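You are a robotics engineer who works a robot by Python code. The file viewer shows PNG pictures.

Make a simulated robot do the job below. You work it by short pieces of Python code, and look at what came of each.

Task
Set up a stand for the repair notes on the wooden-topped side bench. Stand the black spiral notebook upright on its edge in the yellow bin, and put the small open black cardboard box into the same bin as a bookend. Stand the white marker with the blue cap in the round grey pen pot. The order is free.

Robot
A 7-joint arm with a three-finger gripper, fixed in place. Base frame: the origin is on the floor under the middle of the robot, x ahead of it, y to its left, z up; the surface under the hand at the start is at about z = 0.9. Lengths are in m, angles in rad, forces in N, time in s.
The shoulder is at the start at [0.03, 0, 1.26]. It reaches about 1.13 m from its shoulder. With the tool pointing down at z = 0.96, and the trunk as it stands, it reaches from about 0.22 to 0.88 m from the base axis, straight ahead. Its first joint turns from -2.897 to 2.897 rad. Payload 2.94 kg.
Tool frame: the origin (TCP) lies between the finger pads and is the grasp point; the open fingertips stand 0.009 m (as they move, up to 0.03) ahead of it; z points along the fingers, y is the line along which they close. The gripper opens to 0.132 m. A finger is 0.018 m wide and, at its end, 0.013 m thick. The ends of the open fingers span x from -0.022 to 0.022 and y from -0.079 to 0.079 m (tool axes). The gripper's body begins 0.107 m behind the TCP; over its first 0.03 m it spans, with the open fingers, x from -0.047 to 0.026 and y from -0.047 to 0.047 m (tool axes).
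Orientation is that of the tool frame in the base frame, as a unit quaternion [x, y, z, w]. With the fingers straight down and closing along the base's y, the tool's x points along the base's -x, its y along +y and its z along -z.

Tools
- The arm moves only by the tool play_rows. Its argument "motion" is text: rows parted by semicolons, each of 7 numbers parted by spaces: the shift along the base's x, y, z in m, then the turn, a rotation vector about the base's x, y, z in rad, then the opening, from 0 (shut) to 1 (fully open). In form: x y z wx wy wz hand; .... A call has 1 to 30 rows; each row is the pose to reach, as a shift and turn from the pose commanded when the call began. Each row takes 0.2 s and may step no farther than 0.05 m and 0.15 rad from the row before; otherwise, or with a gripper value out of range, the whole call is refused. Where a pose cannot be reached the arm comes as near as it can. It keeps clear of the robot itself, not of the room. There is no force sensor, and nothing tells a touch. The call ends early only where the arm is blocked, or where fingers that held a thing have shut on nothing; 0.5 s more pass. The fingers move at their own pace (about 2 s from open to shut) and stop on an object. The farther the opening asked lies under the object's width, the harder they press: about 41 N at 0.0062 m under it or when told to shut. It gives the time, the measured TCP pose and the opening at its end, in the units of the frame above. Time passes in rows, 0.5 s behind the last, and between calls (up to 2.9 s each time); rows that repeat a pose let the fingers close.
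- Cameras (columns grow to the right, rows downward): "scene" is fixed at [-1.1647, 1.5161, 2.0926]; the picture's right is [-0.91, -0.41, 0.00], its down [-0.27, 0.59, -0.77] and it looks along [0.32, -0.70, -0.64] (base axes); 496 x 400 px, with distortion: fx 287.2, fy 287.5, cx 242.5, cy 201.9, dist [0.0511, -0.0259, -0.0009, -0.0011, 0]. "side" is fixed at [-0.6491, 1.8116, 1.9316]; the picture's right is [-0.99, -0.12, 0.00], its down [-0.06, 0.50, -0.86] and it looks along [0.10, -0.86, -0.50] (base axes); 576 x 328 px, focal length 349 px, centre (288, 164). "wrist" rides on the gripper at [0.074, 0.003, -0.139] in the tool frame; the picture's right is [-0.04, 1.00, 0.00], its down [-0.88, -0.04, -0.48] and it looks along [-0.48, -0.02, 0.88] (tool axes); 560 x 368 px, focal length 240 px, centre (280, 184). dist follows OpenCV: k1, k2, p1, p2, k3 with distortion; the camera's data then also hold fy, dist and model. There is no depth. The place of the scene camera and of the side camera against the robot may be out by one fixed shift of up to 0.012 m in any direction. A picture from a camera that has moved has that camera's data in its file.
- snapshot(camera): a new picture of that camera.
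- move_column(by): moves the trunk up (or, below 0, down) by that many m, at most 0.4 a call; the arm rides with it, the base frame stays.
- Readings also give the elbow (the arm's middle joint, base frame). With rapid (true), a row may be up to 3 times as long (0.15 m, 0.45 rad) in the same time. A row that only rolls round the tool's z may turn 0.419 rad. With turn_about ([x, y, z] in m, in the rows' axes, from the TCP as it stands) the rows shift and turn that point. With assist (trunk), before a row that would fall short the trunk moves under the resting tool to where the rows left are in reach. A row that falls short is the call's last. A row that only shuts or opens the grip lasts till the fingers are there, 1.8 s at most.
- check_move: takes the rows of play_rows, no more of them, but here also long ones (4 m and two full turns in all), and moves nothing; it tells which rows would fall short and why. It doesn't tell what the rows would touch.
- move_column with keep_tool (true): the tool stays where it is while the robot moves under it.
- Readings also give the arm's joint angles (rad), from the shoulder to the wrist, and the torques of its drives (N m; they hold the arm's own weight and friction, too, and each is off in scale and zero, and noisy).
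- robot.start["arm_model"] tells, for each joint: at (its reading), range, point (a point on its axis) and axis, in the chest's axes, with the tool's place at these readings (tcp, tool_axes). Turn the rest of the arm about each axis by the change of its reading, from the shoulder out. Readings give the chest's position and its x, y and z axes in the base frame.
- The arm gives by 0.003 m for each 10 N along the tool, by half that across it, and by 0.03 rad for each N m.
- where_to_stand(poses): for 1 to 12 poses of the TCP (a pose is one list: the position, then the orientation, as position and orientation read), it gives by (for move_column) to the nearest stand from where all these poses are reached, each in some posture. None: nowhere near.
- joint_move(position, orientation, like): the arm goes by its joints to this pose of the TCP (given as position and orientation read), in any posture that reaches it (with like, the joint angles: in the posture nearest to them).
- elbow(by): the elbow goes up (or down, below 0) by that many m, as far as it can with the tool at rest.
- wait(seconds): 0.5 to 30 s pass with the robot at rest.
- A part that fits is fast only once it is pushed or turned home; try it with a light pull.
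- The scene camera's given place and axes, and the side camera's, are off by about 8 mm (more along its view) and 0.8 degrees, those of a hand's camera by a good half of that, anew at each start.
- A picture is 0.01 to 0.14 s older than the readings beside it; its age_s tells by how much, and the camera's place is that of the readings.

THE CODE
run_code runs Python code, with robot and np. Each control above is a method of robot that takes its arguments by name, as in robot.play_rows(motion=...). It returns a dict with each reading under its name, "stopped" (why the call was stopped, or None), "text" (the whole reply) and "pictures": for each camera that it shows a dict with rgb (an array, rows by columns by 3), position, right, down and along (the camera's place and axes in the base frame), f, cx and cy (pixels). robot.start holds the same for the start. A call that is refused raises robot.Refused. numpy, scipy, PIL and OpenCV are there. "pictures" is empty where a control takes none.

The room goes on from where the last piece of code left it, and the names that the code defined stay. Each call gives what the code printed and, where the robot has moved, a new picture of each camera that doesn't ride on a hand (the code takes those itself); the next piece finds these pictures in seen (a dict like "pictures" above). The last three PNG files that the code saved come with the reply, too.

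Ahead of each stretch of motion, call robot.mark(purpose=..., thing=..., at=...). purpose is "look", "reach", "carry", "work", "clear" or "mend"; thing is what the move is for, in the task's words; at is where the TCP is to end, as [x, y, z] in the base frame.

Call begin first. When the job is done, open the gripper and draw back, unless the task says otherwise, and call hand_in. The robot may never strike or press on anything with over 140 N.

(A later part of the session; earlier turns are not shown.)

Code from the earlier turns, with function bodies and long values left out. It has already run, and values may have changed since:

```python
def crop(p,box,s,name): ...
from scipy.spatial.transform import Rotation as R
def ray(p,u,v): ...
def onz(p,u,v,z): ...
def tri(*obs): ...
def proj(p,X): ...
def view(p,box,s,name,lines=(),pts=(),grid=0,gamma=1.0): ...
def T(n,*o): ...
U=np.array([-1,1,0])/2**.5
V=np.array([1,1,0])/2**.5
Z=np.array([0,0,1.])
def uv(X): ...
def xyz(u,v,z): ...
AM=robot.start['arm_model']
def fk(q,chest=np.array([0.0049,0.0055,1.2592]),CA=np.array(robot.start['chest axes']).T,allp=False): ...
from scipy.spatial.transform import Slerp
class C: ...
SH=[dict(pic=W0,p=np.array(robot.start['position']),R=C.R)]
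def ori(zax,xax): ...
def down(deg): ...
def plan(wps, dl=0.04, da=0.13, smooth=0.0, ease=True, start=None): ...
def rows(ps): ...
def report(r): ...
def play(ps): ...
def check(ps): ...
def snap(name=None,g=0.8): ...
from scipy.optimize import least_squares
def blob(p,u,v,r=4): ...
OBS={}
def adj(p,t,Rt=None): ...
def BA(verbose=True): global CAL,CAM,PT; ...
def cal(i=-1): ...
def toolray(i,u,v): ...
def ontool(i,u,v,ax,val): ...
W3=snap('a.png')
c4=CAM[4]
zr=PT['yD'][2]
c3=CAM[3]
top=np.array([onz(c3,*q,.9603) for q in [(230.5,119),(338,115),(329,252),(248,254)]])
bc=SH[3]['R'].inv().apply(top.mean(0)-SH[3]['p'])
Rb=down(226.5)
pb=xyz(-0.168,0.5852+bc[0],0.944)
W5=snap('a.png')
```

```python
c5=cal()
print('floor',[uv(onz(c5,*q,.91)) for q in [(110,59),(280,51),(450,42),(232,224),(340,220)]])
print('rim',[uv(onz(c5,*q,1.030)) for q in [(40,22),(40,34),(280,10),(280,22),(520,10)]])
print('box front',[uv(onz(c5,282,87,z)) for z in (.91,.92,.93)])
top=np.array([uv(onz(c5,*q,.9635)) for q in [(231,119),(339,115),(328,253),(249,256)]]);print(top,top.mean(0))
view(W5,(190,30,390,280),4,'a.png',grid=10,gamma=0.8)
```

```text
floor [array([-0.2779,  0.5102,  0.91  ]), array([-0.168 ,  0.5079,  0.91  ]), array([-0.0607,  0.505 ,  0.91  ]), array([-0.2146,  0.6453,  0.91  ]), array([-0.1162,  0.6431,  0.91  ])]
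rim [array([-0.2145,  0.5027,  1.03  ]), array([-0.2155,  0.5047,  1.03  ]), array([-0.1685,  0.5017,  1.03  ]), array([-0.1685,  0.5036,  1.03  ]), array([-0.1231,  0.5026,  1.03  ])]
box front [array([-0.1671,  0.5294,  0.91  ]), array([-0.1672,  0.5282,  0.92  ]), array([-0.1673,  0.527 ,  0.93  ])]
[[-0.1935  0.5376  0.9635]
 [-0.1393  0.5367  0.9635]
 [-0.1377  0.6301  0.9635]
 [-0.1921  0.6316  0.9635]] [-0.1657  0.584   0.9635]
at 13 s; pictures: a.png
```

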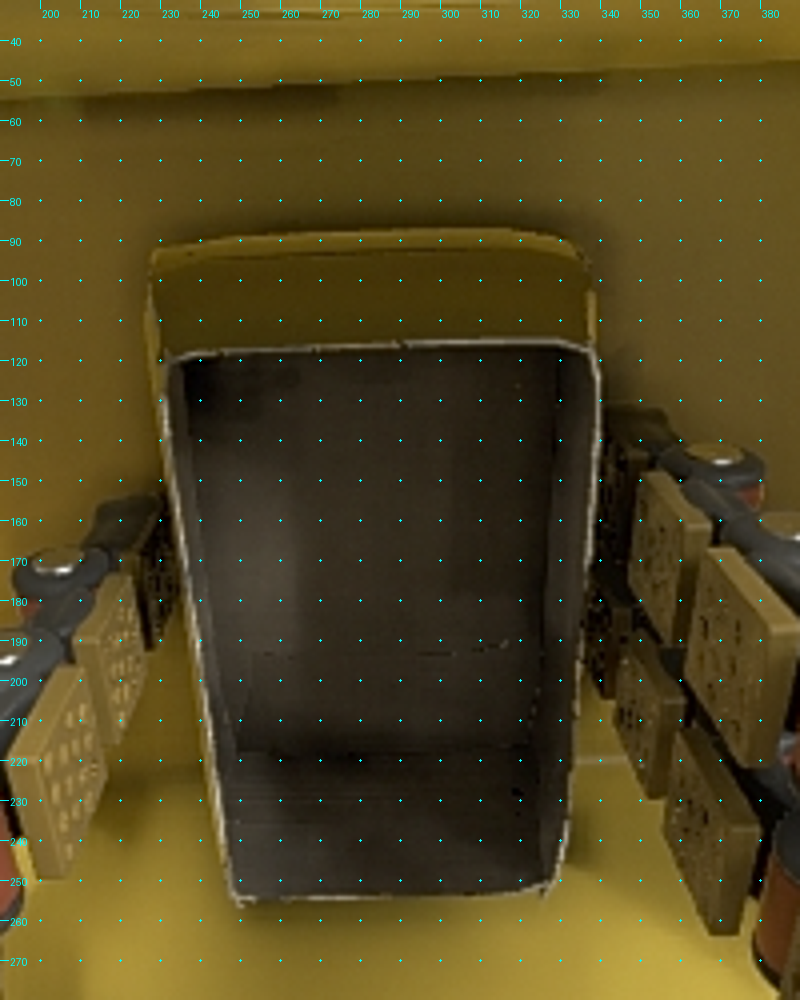

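```python
pb2=pb+0.0035*V
play([(pb2,Rb,0.47)])
robot.mark(purpose='clear',thing='small open black cardboard box',at=list(pb2+[0,0,0.15]))
play([(pb2,Rb,0.72)]+plan([(pb2+[0,0,0.08],Rb,0.72),(pb2+[0,0,0.15],Rb,0.62)]))
W6=snap('a.png')
Rn=ori(-U,-V)
def tiltV(deg): return R.from_rotvec((Rn*down(225).inv()).as_rotvec()*deg/90)*down(225)
wp=[(xyz(-0.08,0.57,1.14),tiltV(15),0.5),(xyz(0.19,0.535,1.14),tiltV(65),0.4),(xyz(0.25,0.53,1.10),tiltV(80),0.4),(xyz(0.245,0.53,1.04),Rn,0.4)]
ps=plan(wp+[(xyz(0.178,0.53,1.04),Rn,0.4)],smooth=1.0);print(len(ps));check(ps)
print(robot.where_to_stand(poses=[[*xyz(0.245,0.53,1.04),*Rn.as_quat()],[*xyz(0.178,0.53,1.04),*Rn.as_quat()]])['text'])
```

```text
t 13.8 stop None p [0.5299, 0.2937, 0.9451] uv [-0.167   0.5824  0.9451] err [-0.0029 -0.0015  0.0011] [ 0.001   0.0026 -0.0042] gap 0.0723 
 q [-0.531, 0.49, 0.506, 1.573, 0.003, 0.567, -0.279] tau [2.1, -31.27, -22.67, -11.86, 0.45, 0.03, -0.38] chest [0.0057, 0.0041, 1.259]
t 16.2 stop None p [0.5299, 0.295, 1.098] uv [-0.1661  0.5833  1.098 ] err [-0.0029 -0.0002  0.004 ] [ 0.      0.     -0.0015] gap 0.0813 
 q [-0.532, 0.295, 0.403, 1.618, 0.0, 0.819, -0.279] tau [2.57, -28.77, -23.39, -13.0, 0.2, 0.03, 0.01] chest [0.0057, 0.0045, 1.2589]
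16
would fall short: row 10, 11, 12, 13, 14, 15, 16 (row 10: the arm would meet the robot's body; short by 0.037 m and 0.122 rad; no clear posture reaches the last pose from here; it does with the tool turned by [0.262, 0.262, -0.367] rad about the base axes; with assist the robot looks for a place from which the rows are in reach)
by: None
at 16 s; pictures: scene, side, a.png
```

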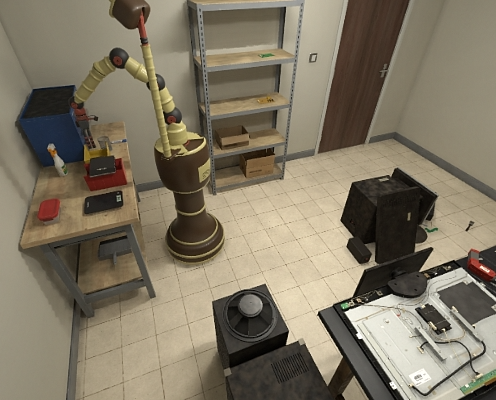

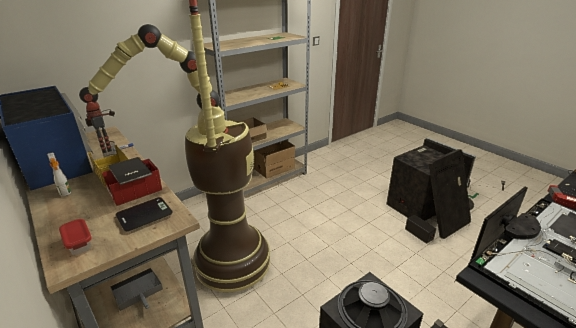

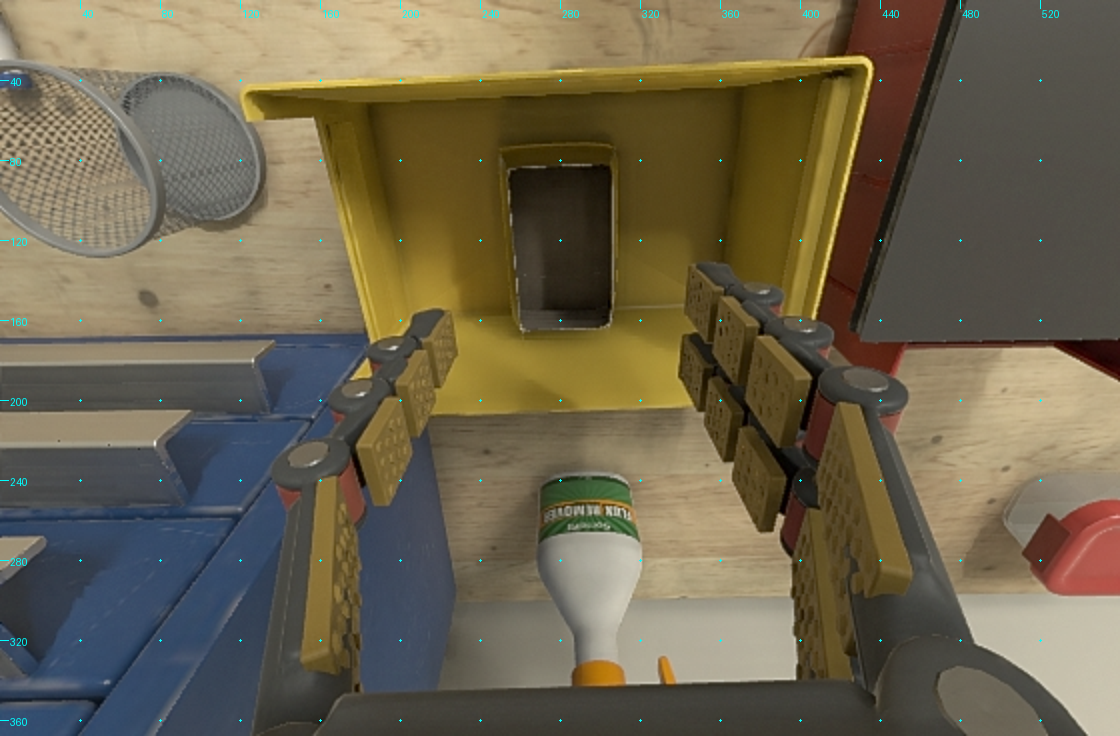

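```python
def wts(*poses):
    r=robot.where_to_stand(poses=[[*map(float,p),*map(float,Rr.as_quat())] for p,Rr in poses]);return r.get('by')
def hz(yaw,sgn,pitch=0):
    a=np.radians(yaw);z=-U*np.cos(a)+V*np.sin(a);x=V*np.cos(a)+U*np.sin(a);b=np.radians(pitch)
    return ori(z*np.cos(b)-Z*np.sin(b),sgn*x)
for sgn in (-1,1):
    for pitch in (0,10,20):
        print(sgn,pitch,[(yaw,wts((xyz(0.178,0.53,1.04),hz(yaw,sgn,pitch)))) for yaw in (0,10,20,30,45,60,90)])
lo=np.array(AM['range'])[:,0];hi=np.array(AM['range'])[:,1]
def ik(p,Rr,q0,dz=0,w=1e-3):
    ch=np.array([0.0049,0.0055,1.2592+dz])
    def f(q):
        a,b=fk(q,ch);return np.r_[a-p,0.3*(R.from_matrix(b)*Rr.inv()).as_rotvec(),w*(q-q0)]
    s=least_squares(f,np.clip(q0,lo+1e-3,hi-1e-3),bounds=(lo,hi));return s.x,np.linalg.norm(s.fun[:6])
for dz in (0,0.2):
  for yaw in (0,20,45,60,90):
    print(dz,yaw,*ik(xyz(0.178,0.53,1.04),hz(yaw,-1),np.array([-1.4,0.8,0.5,1.3,1.3,1.5,0]),dz),*ik(xyz(0.178,0.53,1.04),hz(yaw,-1),np.array([-1.4,0.8,0.5,1.3,-1.3,1.5,0]),dz))
```

```text
-1 0 [(0, None), (10, None), (20, None), (30, None), (45, None), (60, None), (90, -0.2)]
-1 10 [(0, None), (10, None), (20, None), (30, None), (45, None), (60, None), (90, -0.1)]
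-1 20 [(0, None), (10, None), (20, None), (30, None), (45, None), (60, None), (90, -0.1)]
1 0 [(0, None), (10, None), (20, None), (30, None), (45, None), (60, None), (90, -0.2)]
1 10 [(0, None), (10, None), (20, None), (30, None), (45, None), (60, None), (90, -0.1)]
1 20 [(0, None), (10, None), (20, None), (30, None), (45, None), (60, None), (90, -0.1)]
0 0 [-1.5298  1.0481  0.4137  1.0709 -0.9237  1.9686  1.0969] 7.34178268112189e-06 [-1.5298  1.0104  0.5049  0.9996 -0.9298  1.9793  1.0814] 4.827999627805849e-06
0 20 [-1.6116  0.858   0.5889  1.2412 -1.1358  1.7733  1.1622] 8.939587981554367e-06 [-1.6116  0.8291  0.6526  1.1924 -1.1385  1.7792  1.1493] 4.676834260933456e-06
0 45 [-1.6707  0.6204  0.8277  1.4339 -1.4743  1.5964  1.3124] 1.373421227501089e-05 [-1.6707  0.6145  0.839   1.4255 -1.4744  1.5967  1.3095] 6.611011401307424e-06
0 60 [-1.6657  0.4977  0.9506  1.5515 -1.7361  1.5473  1.431 ] 1.7407938202856707e-05 [-1.6656  0.5044  0.9393  1.5596 -1.7362  1.5479  1.4344] 8.20411352747625e-06
0 90 [-0.9161  1.0353  0.1064  2.4513  2.8623  2.0071  1.4501] 0.1320832263061309 [-1.4799  0.437   0.9855  1.8423 -2.4433  1.6655  1.6499] 1.0663774781283741e-05
0.2 0 [-1.5297  1.5683  0.2721  0.716  -0.916   1.9542  1.1173] 1.1631983940343708e-05 [-1.5297  1.5454  0.3396  0.6566 -0.9208  1.9632  1.1046] 8.425075223715232e-06
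0.2 20 [-1.6116  1.3467  0.5102  0.8996 -1.1241  1.7441  1.2251] 9.274857521891623e-06 [-1.6116  1.3293  0.5569  0.8592 -1.1258  1.7488  1.2151] 5.387771481302281e-06
0.2 45 [-1.6706  1.1234  0.7978  1.0629 -1.4722  1.5864  1.4141] 1.3308260894594984e-05 [-1.6706  1.1204  0.8049  1.0569 -1.4723  1.5866  1.4122] 6.322777176964626e-06
0.2 60 [-1.6656  1.028   0.9356  1.1548 -1.7377  1.567   1.548 ] 1.6633011977413966e-05 [-1.6656  1.0287  0.9342  1.1561 -1.7378  1.5671  1.5485] 7.677638242854414e-06
0.2 90 [-0.9161  1.234   0.6308  1.7284  2.8623  2.0071  1.4501] 0.13207928129189395 [-1.4799  0.9843  1.0284  1.3699 -2.4326  1.7553  1.7268] 9.484522788364715e-06
at 16 s; pictures: scene, side
```

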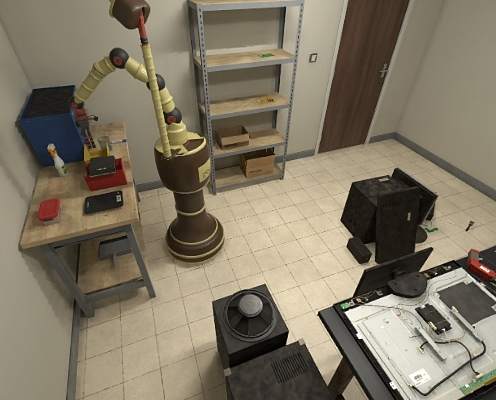

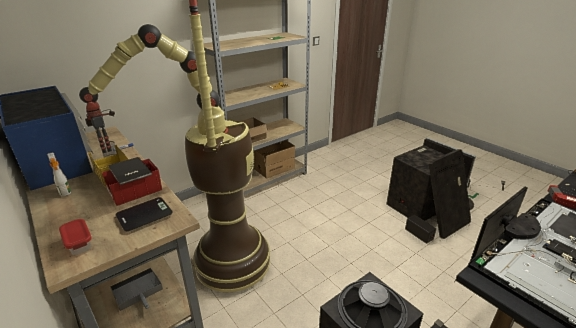

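```python
view(seen['side'],(150,0,280,200),5,'a.png',grid=10)
view(seen['scene'],(100,0,230,200),5,'b.png',grid=10)
import time
t0=time.time()
for yaw in (80,90,100,110):
    print(yaw,[((u,v),wts((xyz(u,v,1.04),hz(yaw,1)))) for u,v in [(0.158,0.51),(0.19,0.51),(0.158,0.48),(0.19,0.48),(0.158,0.42)]])
print(time.time()-t0)
for yaw in (90,120,145,160):
    print('B',yaw,[((u,v),wts((xyz(u,v,1.04),hz(yaw,1)))) for u,v in [(-0.03,0.475),(-0.07,0.445)]])
print([(az,wts((np.array([0.031+0.6*np.cos(az),0.6*np.sin(az),1.1]),down(270)))) for az in (1.35,1.4,1.45,1.5,1.55,1.6)])
```

```text
80 [((0.158, 0.51), None), ((0.19, 0.51), None), ((0.158, 0.48), None), ((0.19, 0.48), None), ((0.158, 0.42), None)]
90 [((0.158, 0.51), -0.1), ((0.19, 0.51), None), ((0.158, 0.48), None), ((0.19, 0.48), None), ((0.158, 0.42), None)]
100 [((0.158, 0.51), 0.0), ((0.19, 0.51), 0.0), ((0.158, 0.48), 0.0), ((0.19, 0.48), -0.3), ((0.158, 0.42), None)]
110 [((0.158, 0.51), 0.0), ((0.19, 0.51), 0.0), ((0.158, 0.48), 0.0), ((0.19, 0.48), 0.0), ((0.158, 0.42), None)]
2.70515775680542
B 90 [((-0.03, 0.475), None), ((-0.07, 0.445), None)]
B 120 [((-0.03, 0.475), 0.0), ((-0.07, 0.445), 0.0)]
B 145 [((-0.03, 0.475), 0.0), ((-0.07, 0.445), 0.0)]
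B 160 [((-0.03, 0.475), 0.0), ((-0.07, 0.445), 0.0)]
[(1.35, 0.0), (1.4, 0.0), (1.45, 0.0), (1.5, None), (1.55, None), (1.6, None)]
at 16 s; pictures: scene, side, a.png, b.png
```

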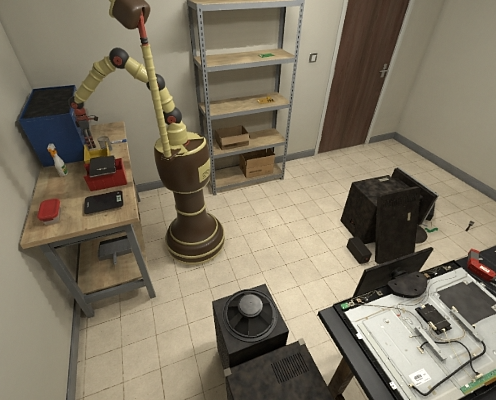

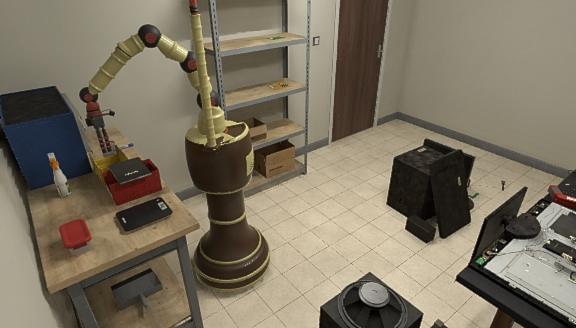

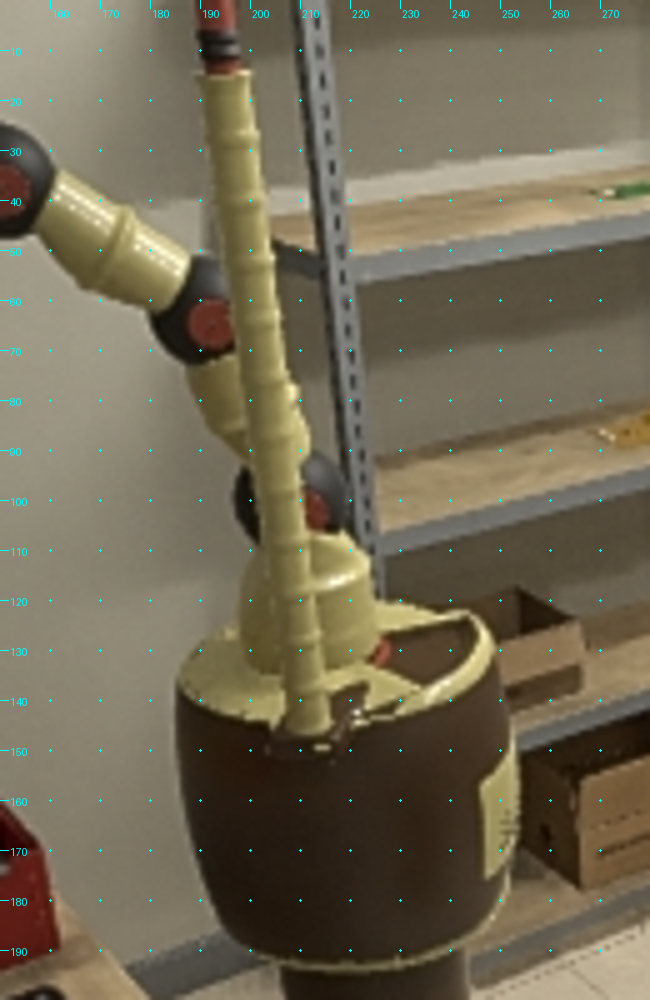

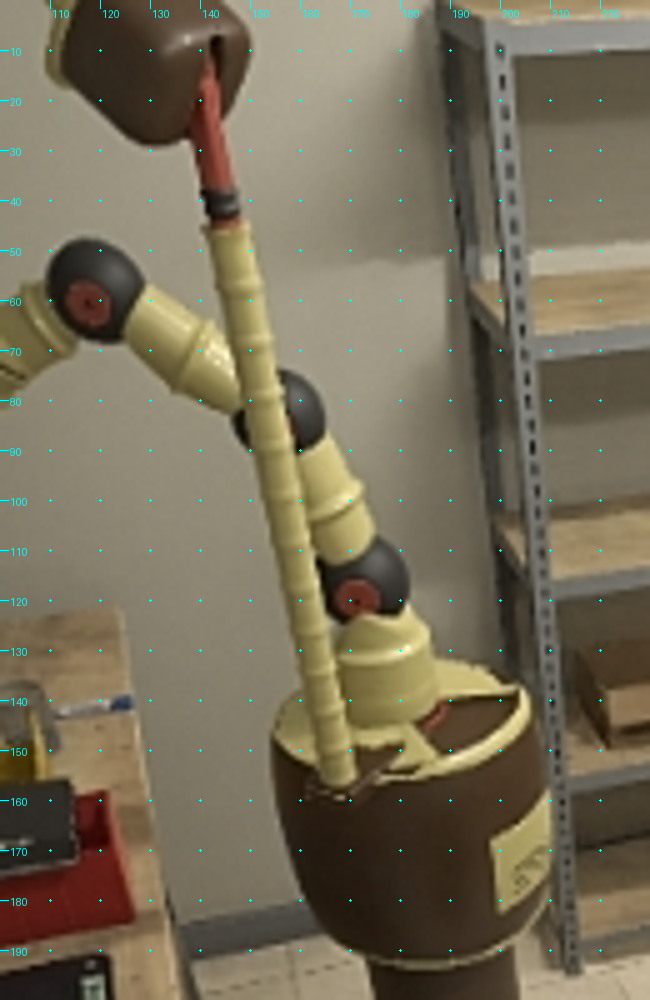

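```python
c4=CAM[4];c6=cal(6)
print('tail',uv(onz(c4,13,54,.917)),'cap',uv(onz(CAM[0],56,192.5,.917)),uv(onz(CAM[0],70,199.5,.917)),uv(onz(CAM[0],96,215,.917)))
def circ(P_):
    P_=np.array(P_)[:,:2];s=least_squares(lambda t:np.linalg.norm(P_-t[:2],axis=1)-t[2],[*P_.mean(0),.04]);return s.x,np.abs(s.fun).max()
for z in (0.995,1.0,1.005,1.01): print(z,circ([uv(onz(c4,*q,z)) for q in [(12,46),(40,52),(60,66),(76,86),(82,105),(75,127),(55,135),(25,125),(0,103)]]))
print(circ([uv(onz(c4,*q,.912)) for q in [(87,48),(110,57),(125,75),(131,93),(125,110),(107,117.5),(70,55),(63,68)]]))
print('slot',uv(onz(c6,279,71,.92)),uv(onz(c6,279,47,.91)),uv(onz(c6,279,38.5,1.03)))
def hx(az,pitch=0):
    a=np.radians(az);b=np.radians(pitch);return ori([np.cos(a)*np.cos(b),np.sin(a)*np.cos(b),-np.sin(b)],Z)
def sols(p,Rr,q14,dz=0):
    out=[]
    for q5 in (-2,-0.7,0.7,2):
        for q6 in (-1.5,1.5):
            for q7 in (-2.5,0,2.5):
                q,e=ik(p,Rr,np.r_[q14,q5,q6,q7],dz)
                if e<1e-3 and not any(np.abs(q[4:]-o[4:]).max()<0.5 for o in out): out.append(q)
    return np.round(out,2)
for az in (-45,-20,0,20,45,70,90): print('pot',az,sols(xyz(-.402,.531,1.035),hx(az),[0,.5,.6,1.5]))
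print('nb grasp',sols(xyz(.158,.51,1.04),hz(90,1),[-1.4,.4,.9,1.8]))
print('nb place',sols(xyz(-.15,.515,1.105),hx(-45),[-1.1,.5,.6,1.5]))
```

```text
tail [-0.4798  0.4967  0.917 ] cap [-0.4839  0.3741  0.917 ] [-0.4814  0.4068  0.917 ] [-0.4843  0.4737  0.917 ]
0.995 (array([-0.4003,  0.5328,  0.0406]), np.float64(0.000647019771184143))
1.0 (array([-0.3955,  0.5322,  0.0397]), np.float64(0.0006338435358486313))
1.005 (array([-0.3907,  0.5317,  0.0389]), np.float64(0.0006206673004560195))
1.01 (array([-0.3859,  0.5311,  0.0381]), np.float64(0.0006074910650380738))
(array([-0.3971,  0.5343,  0.0404]), np.float64(0.0008187699128968037))
slot [-0.1688  0.5314  0.92  ] [-0.1684  0.5064  0.91  ] [-0.1683  0.5029  1.03  ]
pot -45 [[-0.57  0.69  0.74  1.44 -1.78  1.51 -0.27]
 [-0.57  0.71  0.72  1.45  1.36 -1.51  2.88]]
pot -20 [[-0.45  0.37  1.16  1.43 -2.33  1.45 -0.13]
 [-0.45  0.34  1.22  1.39  0.81 -1.44  3.  ]]
pot 0 []
pot 20 [[ 0.    0.56  0.84  1.77  2.79  1.59 -0.01]]
pot 45 [[ 0.22  0.54  0.92  1.51 -1.01 -1.48 -3.  ]
 [ 0.22  0.62  0.77  1.62  2.13  1.5   0.1 ]]
pot 70 [[ 0.29  0.76  0.69  1.35 -1.52 -1.55 -2.8 ]
 [ 0.29  0.8   0.61  1.4   1.63  1.55  0.33]]
pot 90 [[ 0.27  0.95  0.53  1.14 -1.81 -1.71 -2.63]
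 [ 0.27  0.98  0.45  1.19  1.33  1.7   0.5 ]]
nb grasp [[-1.47 -0.11  1.66  1.49 -2.45  1.49 -1.64]
 [-1.47  0.23  1.26  1.73  0.69 -1.63  1.62]
 [ 1.67  1.81  1.55  1.56  1.81  0.71  2.83]]
nb place [[-1.06  0.62  0.56  1.66 -1.31  1.65 -0.28]
 [-1.06  0.27  1.22  1.17  1.82 -1.7   2.68]]
at 16 s; pictures: none, as the robot has not moved
```

```python
robot.mark(purpose='reach',thing='white marker with the blue cap',at=list(xyz(-0.482,0.395,0.939)))
play(plan([(xyz(-0.43,0.42,1.09),down(226),0.4),(xyz(-0.482,0.395,1.01),down(226),0.36)],smooth=1.0))
W7=snap('a.png')
view(W7,(220,60,340,260),5,'b.png',grid=10)
```

```text
t 19.6 stop None p [0.6191, -0.0642, 1.0105] uv [-0.4832  0.3924  1.0105] err [-0.001  -0.0027  0.0005] [ 0.0047  0.0042 -0.0036] gap 0.0484 
 q [0.112, 0.417, 0.469, 1.559, 0.007, 0.695, -0.916] tau [2.48, -30.78, -22.78, -11.71, 0.03, -0.04, 0.08] chest [0.006, 0.0, 1.259]
at 20 s; pictures: scene, side, a.png, b.png
```

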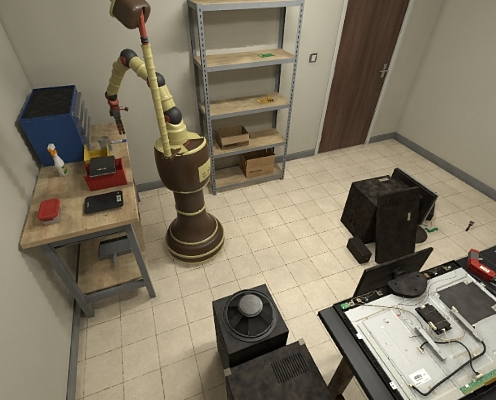

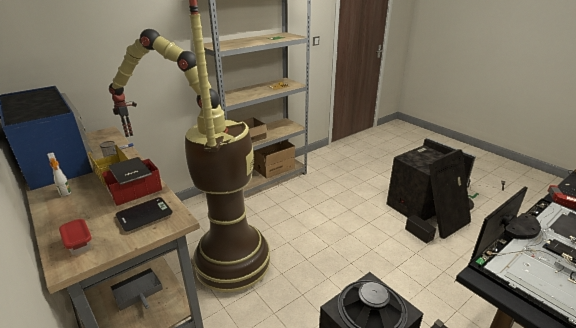

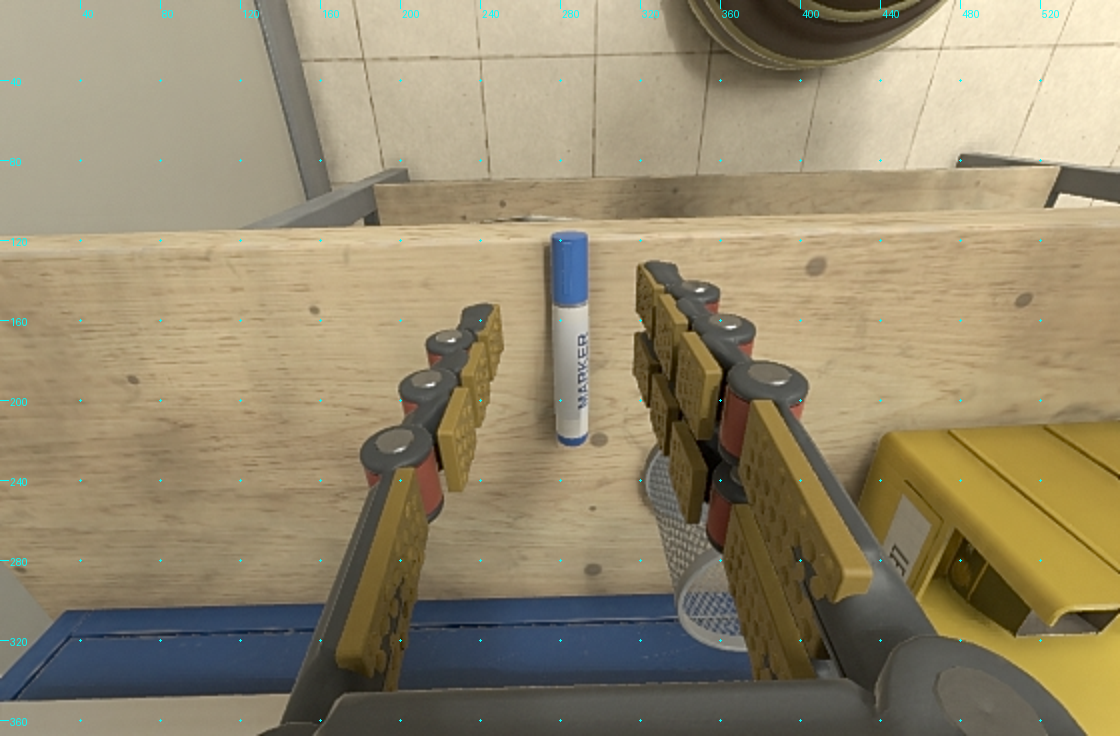

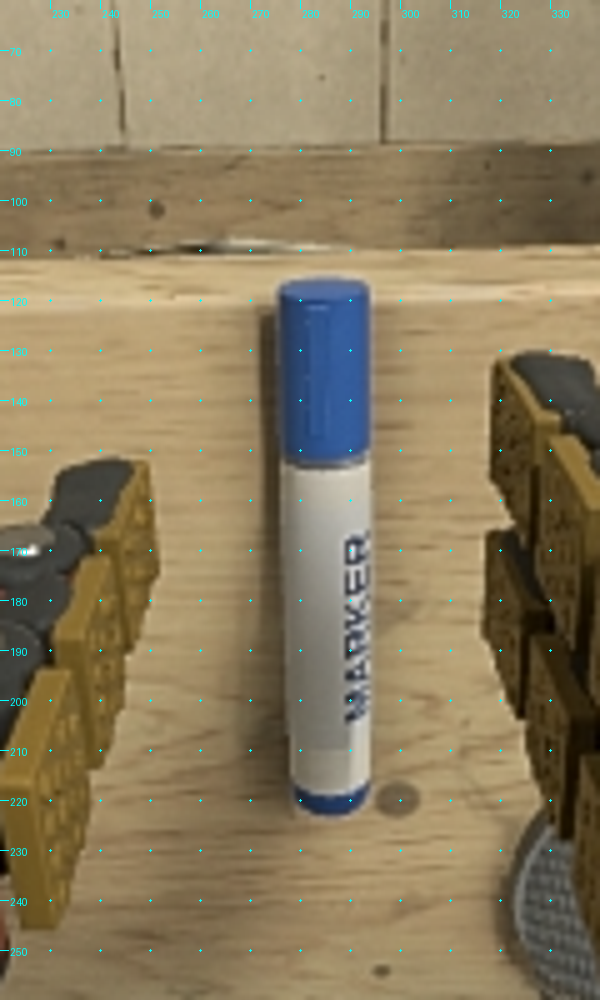

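```python
c7=cal()
a=onz(c7,284.8,118.2,.916);b=onz(c7,286.3,219.5,.916);print(uv(a),uv(b),np.linalg.norm(a-b),np.degrees(np.arctan2(*(a-b)[[1,0]]))%360)
print('dia',np.linalg.norm(onz(c7,275.8,135,.916)-onz(c7,294,135,.916)))
print('knots',tri((c7,408,133),(CAM[0],91.7,191.3)),tri((c7,512,149.7),(CAM[0],122,129)),tri((c7,296.5,284.8),(CAM[4],78.8,156.3)))
d=(a-b)/np.linalg.norm(a-b);Rm=ori(-Z,d);pm=a-0.021*d;pm[2]=0.9385
POT=xyz(-0.397,0.533,0)
Rp=hx(65,5)
def potpose(ztail,Rp=Rp): return POT+Z*ztail-Rp.apply([-0.102,0,0.0225])
wp=[(pm,Rm,0.3),(pm+[0,0,0.08],Rm,0),(pm+[0,0,0.15],Slerp([0,1],R.concatenate([Rm,Rp]))(0.15),0),(potpose(1.03),Rp,0),(potpose(0.917),Rp,0)]
print((Rp*Rm.inv()).as_rotvec(),potpose(0.917))
check(wp)
def simpath(ps,q=None,dz=0,every=2):
    q=np.array(C.last['joint angles']) if q is None else q
    for i,(p,Rr,g) in enumerate(ps):
        q,e=ik(p,Rr,q,dz,w=0.01)
        if i%every==0 or i==len(ps)-1: print(i,np.round(q,2),round(e,4),'tcp',np.round(uv(p),3),'x',np.round(uv(Rr.apply([1,0,0])),2),'z',np.round(uv(Rr.apply([0,0,1])),2),'wrist',np.round(uv(p-Rr.apply([0,0,.268])),2))
    return q
simpath(plan(wp))
```

```text
[-0.4801  0.3774  0.916 ] [-0.4803  0.4994  0.916 ] 0.12191888839767513 224.89258887577665
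dia 0.01824784544757986
knots (array([0.5634, 0.0256, 0.9432]), [0.0305, 0.0305]) (array([0.4618, 0.1325, 0.9058]), [0.0008, 0.0008]) (array([0.7756, 0.1153, 0.9071]), [0.001, 0.001])
[ 1.1282  1.6081 -2.1108] [0.6519 0.0839 1.0206]
every row is in reach
0 [ 0.1   0.46  0.48  1.53  0.    0.66 -0.9 ] 0.0 tcp [-0.481  0.396  0.99 ] x [-0.01 -1.    0.  ] z [ 0.  0. -1.] wrist [-0.48  0.4   1.26]
2 [ 0.1   0.5   0.5   1.52  0.    0.63 -0.88] 0.0 tcp [-0.48   0.398  0.966] x [ 0. -1.  0.] z [ 0.  0. -1.] wrist [-0.48  0.4   1.23]
4 [ 0.11  0.44  0.43  1.51  0.04  0.8  -0.86] 0.0001 tcp [-0.48   0.398  1.033] x [ 0.07 -1.    0.01] z [ 0.06 -0.01 -1.  ] wrist [-0.5  0.4  1.3]
6 [ 0.16  0.5   0.36  1.42  0.15  1.07 -0.77] 0.0001 tcp [-0.48   0.398  1.075] x [ 0.25 -0.97  0.07] z [ 0.23 -0.01 -0.97] wrist [-0.54  0.4   1.34]
8 [ 0.19  0.58  0.31  1.33  0.25  1.26 -0.64] 0.0001 tcp [-0.475  0.407  1.092] x [ 0.4  -0.9   0.15] z [ 0.4   0.02 -0.92] wrist [-0.58  0.4   1.34]
10 [ 0.22  0.66  0.28  1.27  0.37  1.4  -0.5 ] 0.0001 tcp [-0.466  0.42   1.096] x [ 0.53 -0.81  0.26] z [ 0.54  0.08 -0.84] wrist [-0.61  0.4   1.32]
12 [ 0.25  0.73  0.26  1.23  0.5   1.5  -0.36] 0.0001 tcp [-0.458  0.433  1.101] x [ 0.62 -0.69  0.38] z [ 0.65  0.17 -0.74] wrist [-0.63  0.39  1.3 ]
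14 [ 0.28  0.76  0.26  1.23  0.65  1.56 -0.21] 0.0 tcp [-0.45   0.445  1.106] x [ 0.66 -0.55  0.51] z [ 0.73  0.28 -0.62] wrist [-0.65  0.37  1.27]
16 [ 0.3   0.78  0.27  1.26  0.8   1.59 -0.08] 0.0 tcp [-0.442  0.458  1.111] x [ 0.65 -0.41  0.64] z [ 0.76  0.41 -0.51] wrist [-0.65  0.35  1.25]
18 [0.32 0.77 0.3  1.32 0.95 1.58 0.05] 0.0 tcp [-0.433  0.471  1.115] x [ 0.59 -0.27  0.76] z [ 0.75  0.54 -0.39] wrist [-0.63  0.33  1.22]
20 [0.34 0.74 0.33 1.41 1.12 1.56 0.16] 0.0 tcp [-0.425  0.484  1.12 ] x [ 0.49 -0.15  0.86] z [ 0.69  0.66 -0.28] wrist [-0.61  0.31  1.2 ]
22 [0.34 0.7  0.37 1.51 1.29 1.52 0.25] 0.0 tcp [-0.417  0.497  1.125] x [ 0.35 -0.04  0.94] z [ 0.6   0.78 -0.19] wrist [-0.58  0.29  1.18]
24 [0.33 0.65 0.41 1.62 1.49 1.48 0.32] 0.0001 tcp [-0.408  0.51   1.13 ] x [0.18 0.04 0.98] z [ 0.47  0.88 -0.12] wrist [-0.53  0.28  1.16]
26 [0.3  0.62 0.45 1.71 1.67 1.44 0.37] 0.0 tcp [-0.402  0.52   1.12 ] x [0.03 0.08 1.  ] z [ 0.34  0.94 -0.09] wrist [-0.49  0.27  1.14]
28 [0.3  0.77 0.48 1.62 1.68 1.45 0.27] 0.0 tcp [-0.402  0.52   1.04 ] x [0.03 0.08 1.  ] z [ 0.34  0.94 -0.09] wrist [-0.49  0.27  1.06]
29 [0.3  0.81 0.49 1.59 1.68 1.45 0.25] 0.0 tcp [-0.402  0.52   1.021] x [0.03 0.08 1.  ] z [ 0.34  0.94 -0.09] wrist [-0.49  0.27  1.04]
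at 20 s; pictures: scene, side
```

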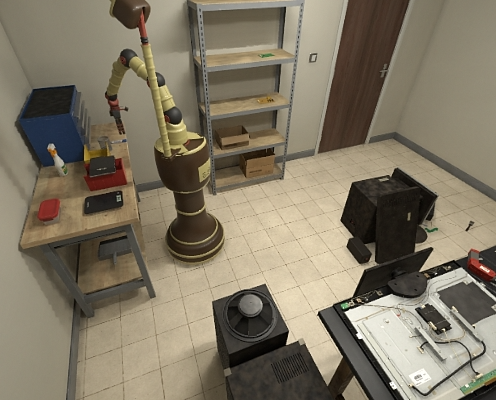

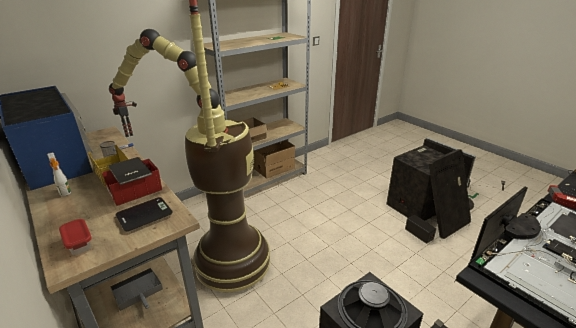

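```python
robot.mark(purpose='reach',thing='white marker with the blue cap',at=list(pm))
pm2=pm+0.0015*V+0.001*U
play(plan([(pm2,Rm,0.3)],dl=0.03)+[(pm2,Rm,0.0)])
W8=snap('a.png')
```

```text
t 21.9 stop None p [0.6206, -0.0576, 0.9399] uv [-0.4796  0.3981  0.9399] err [-0.001  -0.0016  0.0014] [ 0.      0.     -0.0013] gap 0.0165 
 q [0.099, 0.515, 0.52, 1.522, 0.002, 0.579, -0.885] tau [2.43, -30.8, -23.66, -11.03, -0.01, 0.03, -0.01] chest [0.0063, 0.0001, 1.259]
at 22 s; pictures: scene, side, a.png
```

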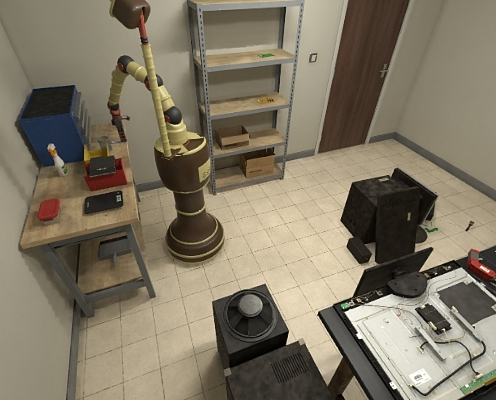

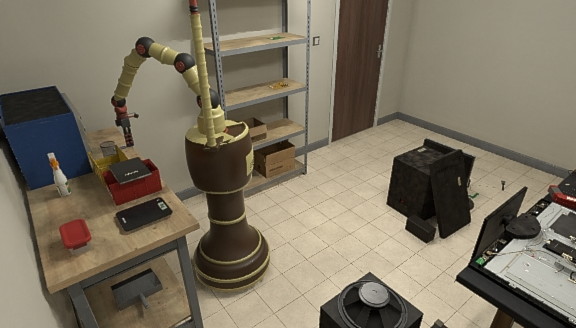

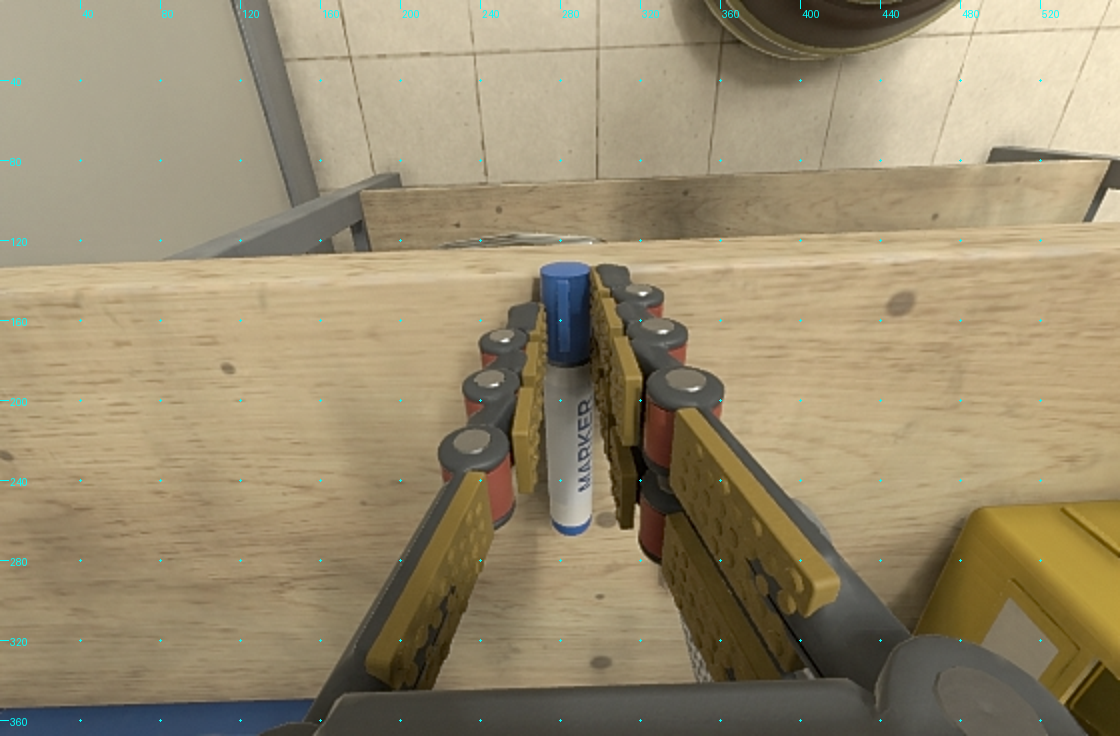

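```python
def potpose(ztail,Rp=Rp): return POT+Z*ztail-Rp.apply([-0.101,0,0.023])
robot.mark(purpose='carry',thing='white marker with the blue cap',at=list(potpose(0.917)))
wp=[(pm2+[0,0,0.06],Rm,0),(pm2+[0,0,0.14],Slerp([0,1],R.concatenate([Rm,Rp]))(0.15),0),(potpose(1.03),Rp,0)]
play(plan(wp,smooth=1.0,da=0.14))
W9=snap('a.png')
for k,box,s,n in (('side',(80,95,170,175),10,'b.png'),('scene',(80,95,160,165),11,'c.png')):
    p=robot.snapshot(camera=k)['pictures'][k];view(p,box,s,n,grid=10,gamma=0.8)
```

```text
t 27.7 stop None p [0.6502, 0.0823, 1.1332] uv [-0.4016  0.518   1.1332] err [-0.0014 -0.0011  0.0006] [ 0.0001 -0.     -0.0029] gap 0.0165 
 q [0.307, 0.562, 0.466, 1.733, 1.665, 1.442, 0.375] tau [2.65, -30.97, -20.85, -8.74, 0.79, 2.18, -0.09] chest [0.0079, -0.0007, 1.2585]
at 28 s; pictures: scene, side, a.png, b.png, c.png
```

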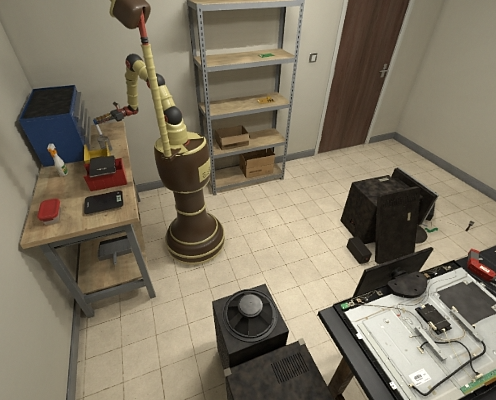

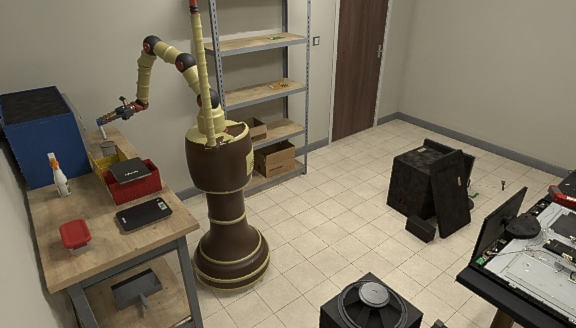

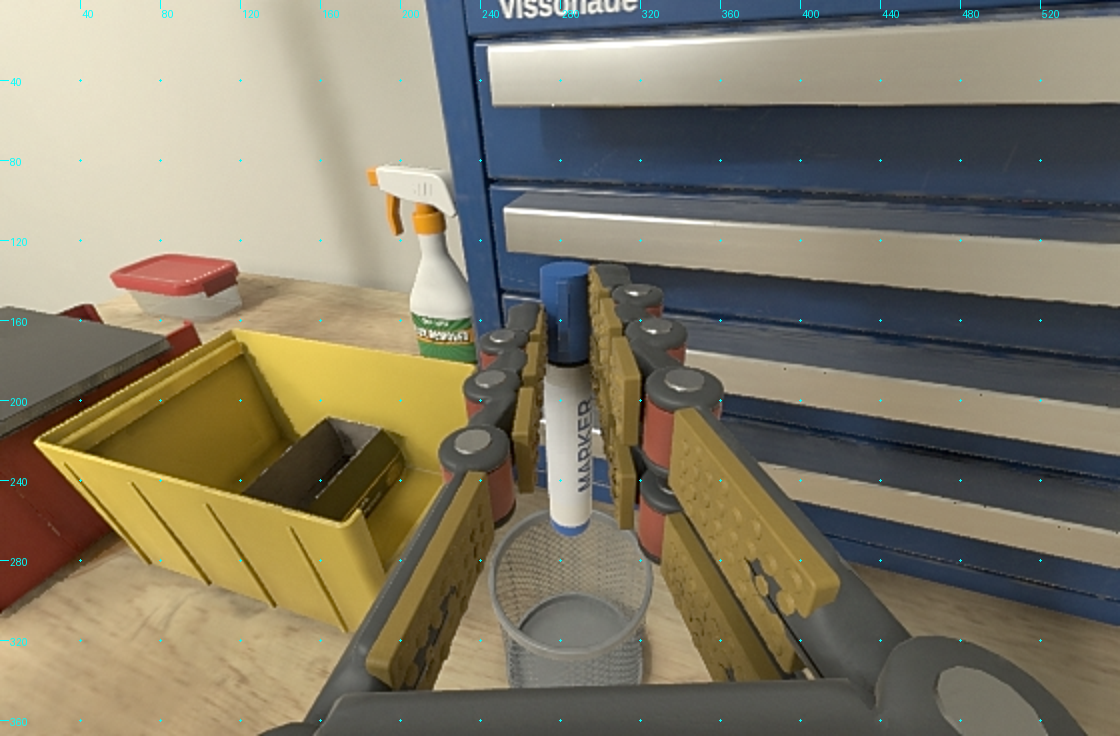

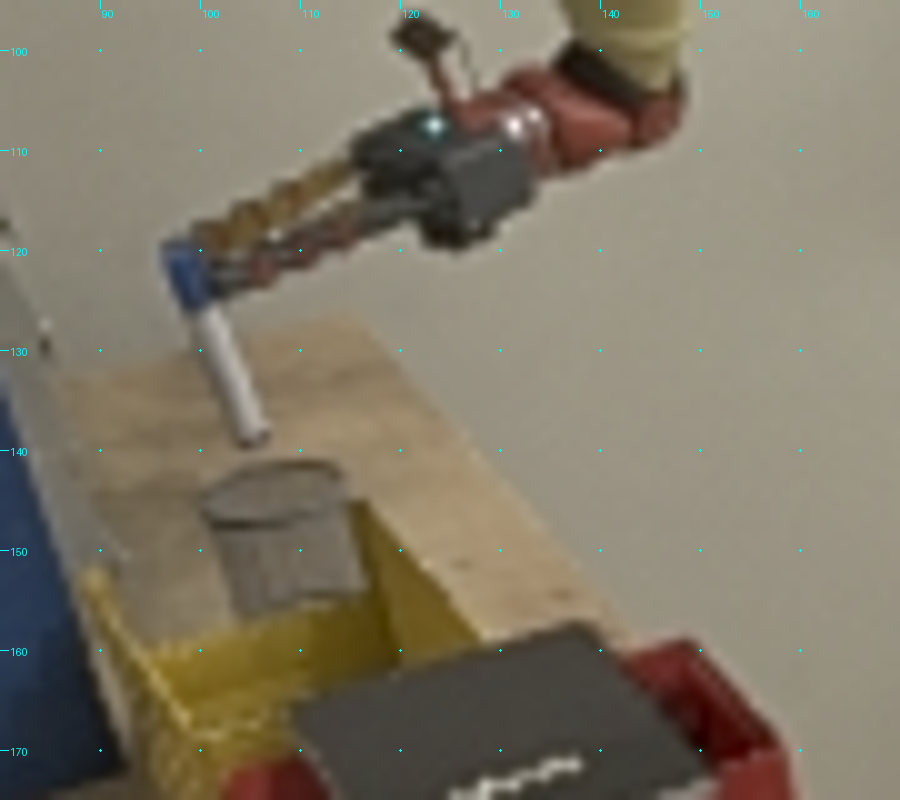

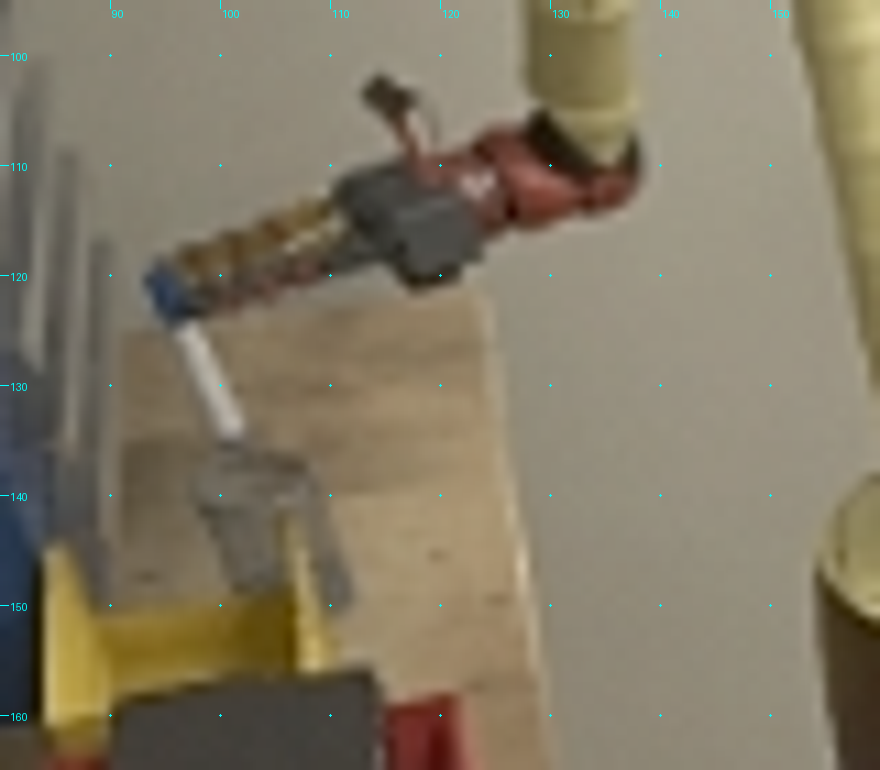

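```python
c9=cal()
for z in (0.995,1.0,1.005): print(z,circ([uv(onz(c9,*q,z)) for q in [(245.5,288),(325.5,287),(287,327),(254,312),(317,310),(254,266),(272,256),(300,256.5)]]))
fw=Rp.apply([0,0,1]);fw[2]=0;fw/=np.linalg.norm(fw)
pp=potpose(0.9225)+0.007*fw;print(pp)
play(plan([(pp+[0,0,0.06],Rp,0),(pp,Rp,0)],dl=0.03))
W10=snap('a.png')
```

```text
0.995 (array([-0.394 ,  0.532 ,  0.0404]), np.float64(0.0011325700403222172))
1.0 (array([-0.3951,  0.529 ,  0.0395]), np.float64(0.001107181960377207))
1.005 (array([-0.3963,  0.5259,  0.0386]), np.float64(0.00108179388042344))
[0.6546 0.0897 1.0251]
t 29.2 stop None p [0.6502, 0.0885, 1.0254] uv [-0.3972  0.5223  1.0254] err [-0.0044 -0.0012  0.0003] [-0.003  -0.0004 -0.0035] gap 0.0165 
 q [0.297, 0.766, 0.525, 1.6, 1.691, 1.454, 0.243] tau [2.2, -33.04, -19.97, -6.63, 0.66, 2.38, 0.08] chest [0.0084, -0.0008, 1.2585]
at 29 s; pictures: scene, side, a.png
```

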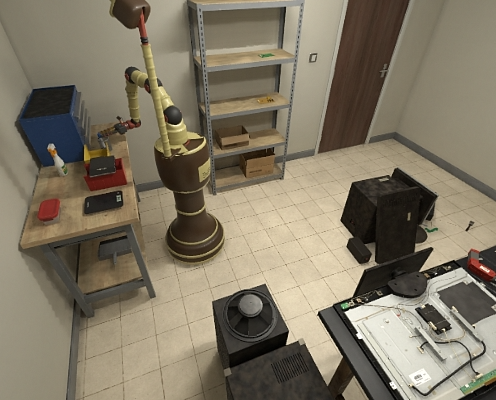

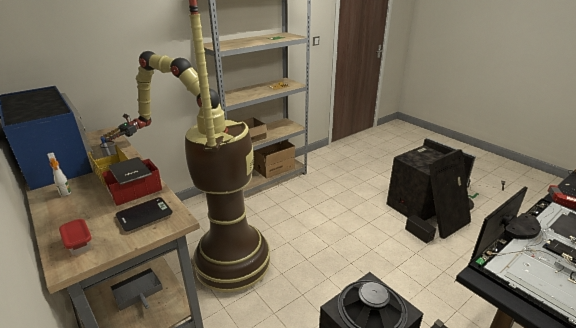

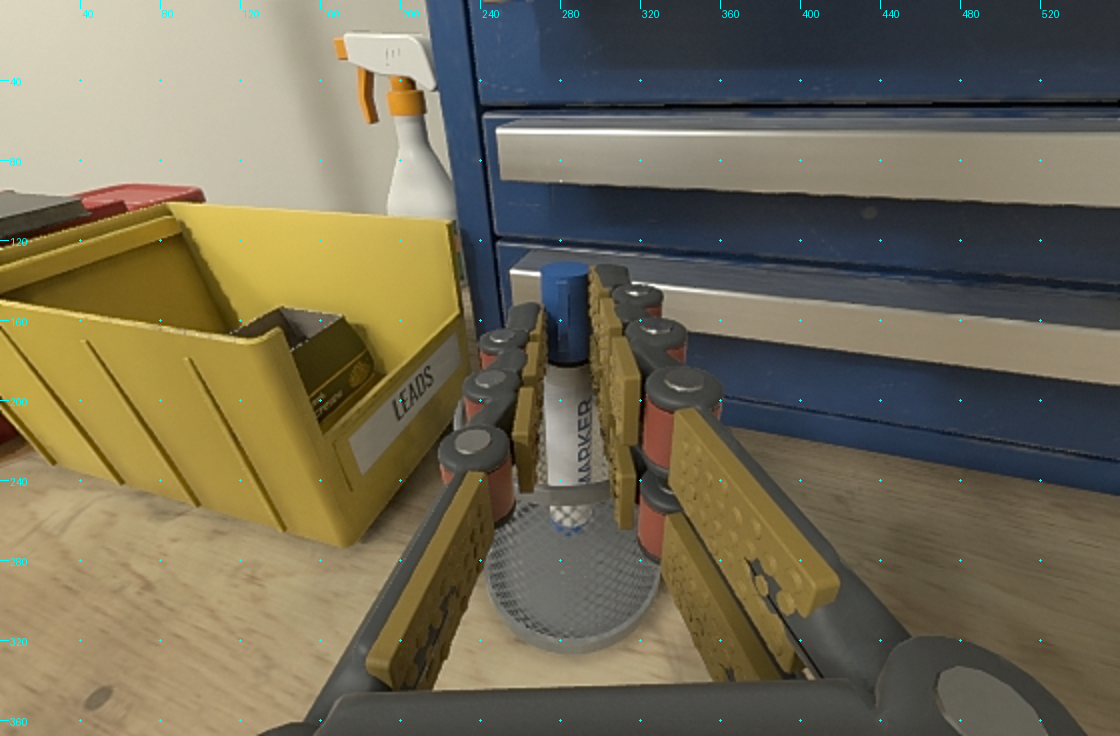

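```python
pr=pp-0.04*fw+0.10*Z
robot.mark(purpose='clear',thing='white marker with the blue cap',at=list(pr))
play([(pp,Rp,0.33)]+plan([(pp-0.025*fw+0.035*Z,Rp,0.33),(pr,Rp,0.33)],dl=0.03,smooth=0.7))
W11=snap('a.png')
```

```text
t 31.7 stop None p [0.6347, 0.0503, 1.1257] uv [-0.4132  0.4844  1.1257] err [-0.003  -0.0032  0.0006] [-0.0009  0.0045  0.0013] gap 0.0437 
 q [0.374, 0.567, 0.485, 1.723, 1.597, 1.466, 0.368] tau [2.61, -30.04, -20.58, -8.51, 0.87, 2.21, -0.08] chest [0.0078, -0.0011, 1.2585]
at 32 s; pictures: scene, side, a.png
```

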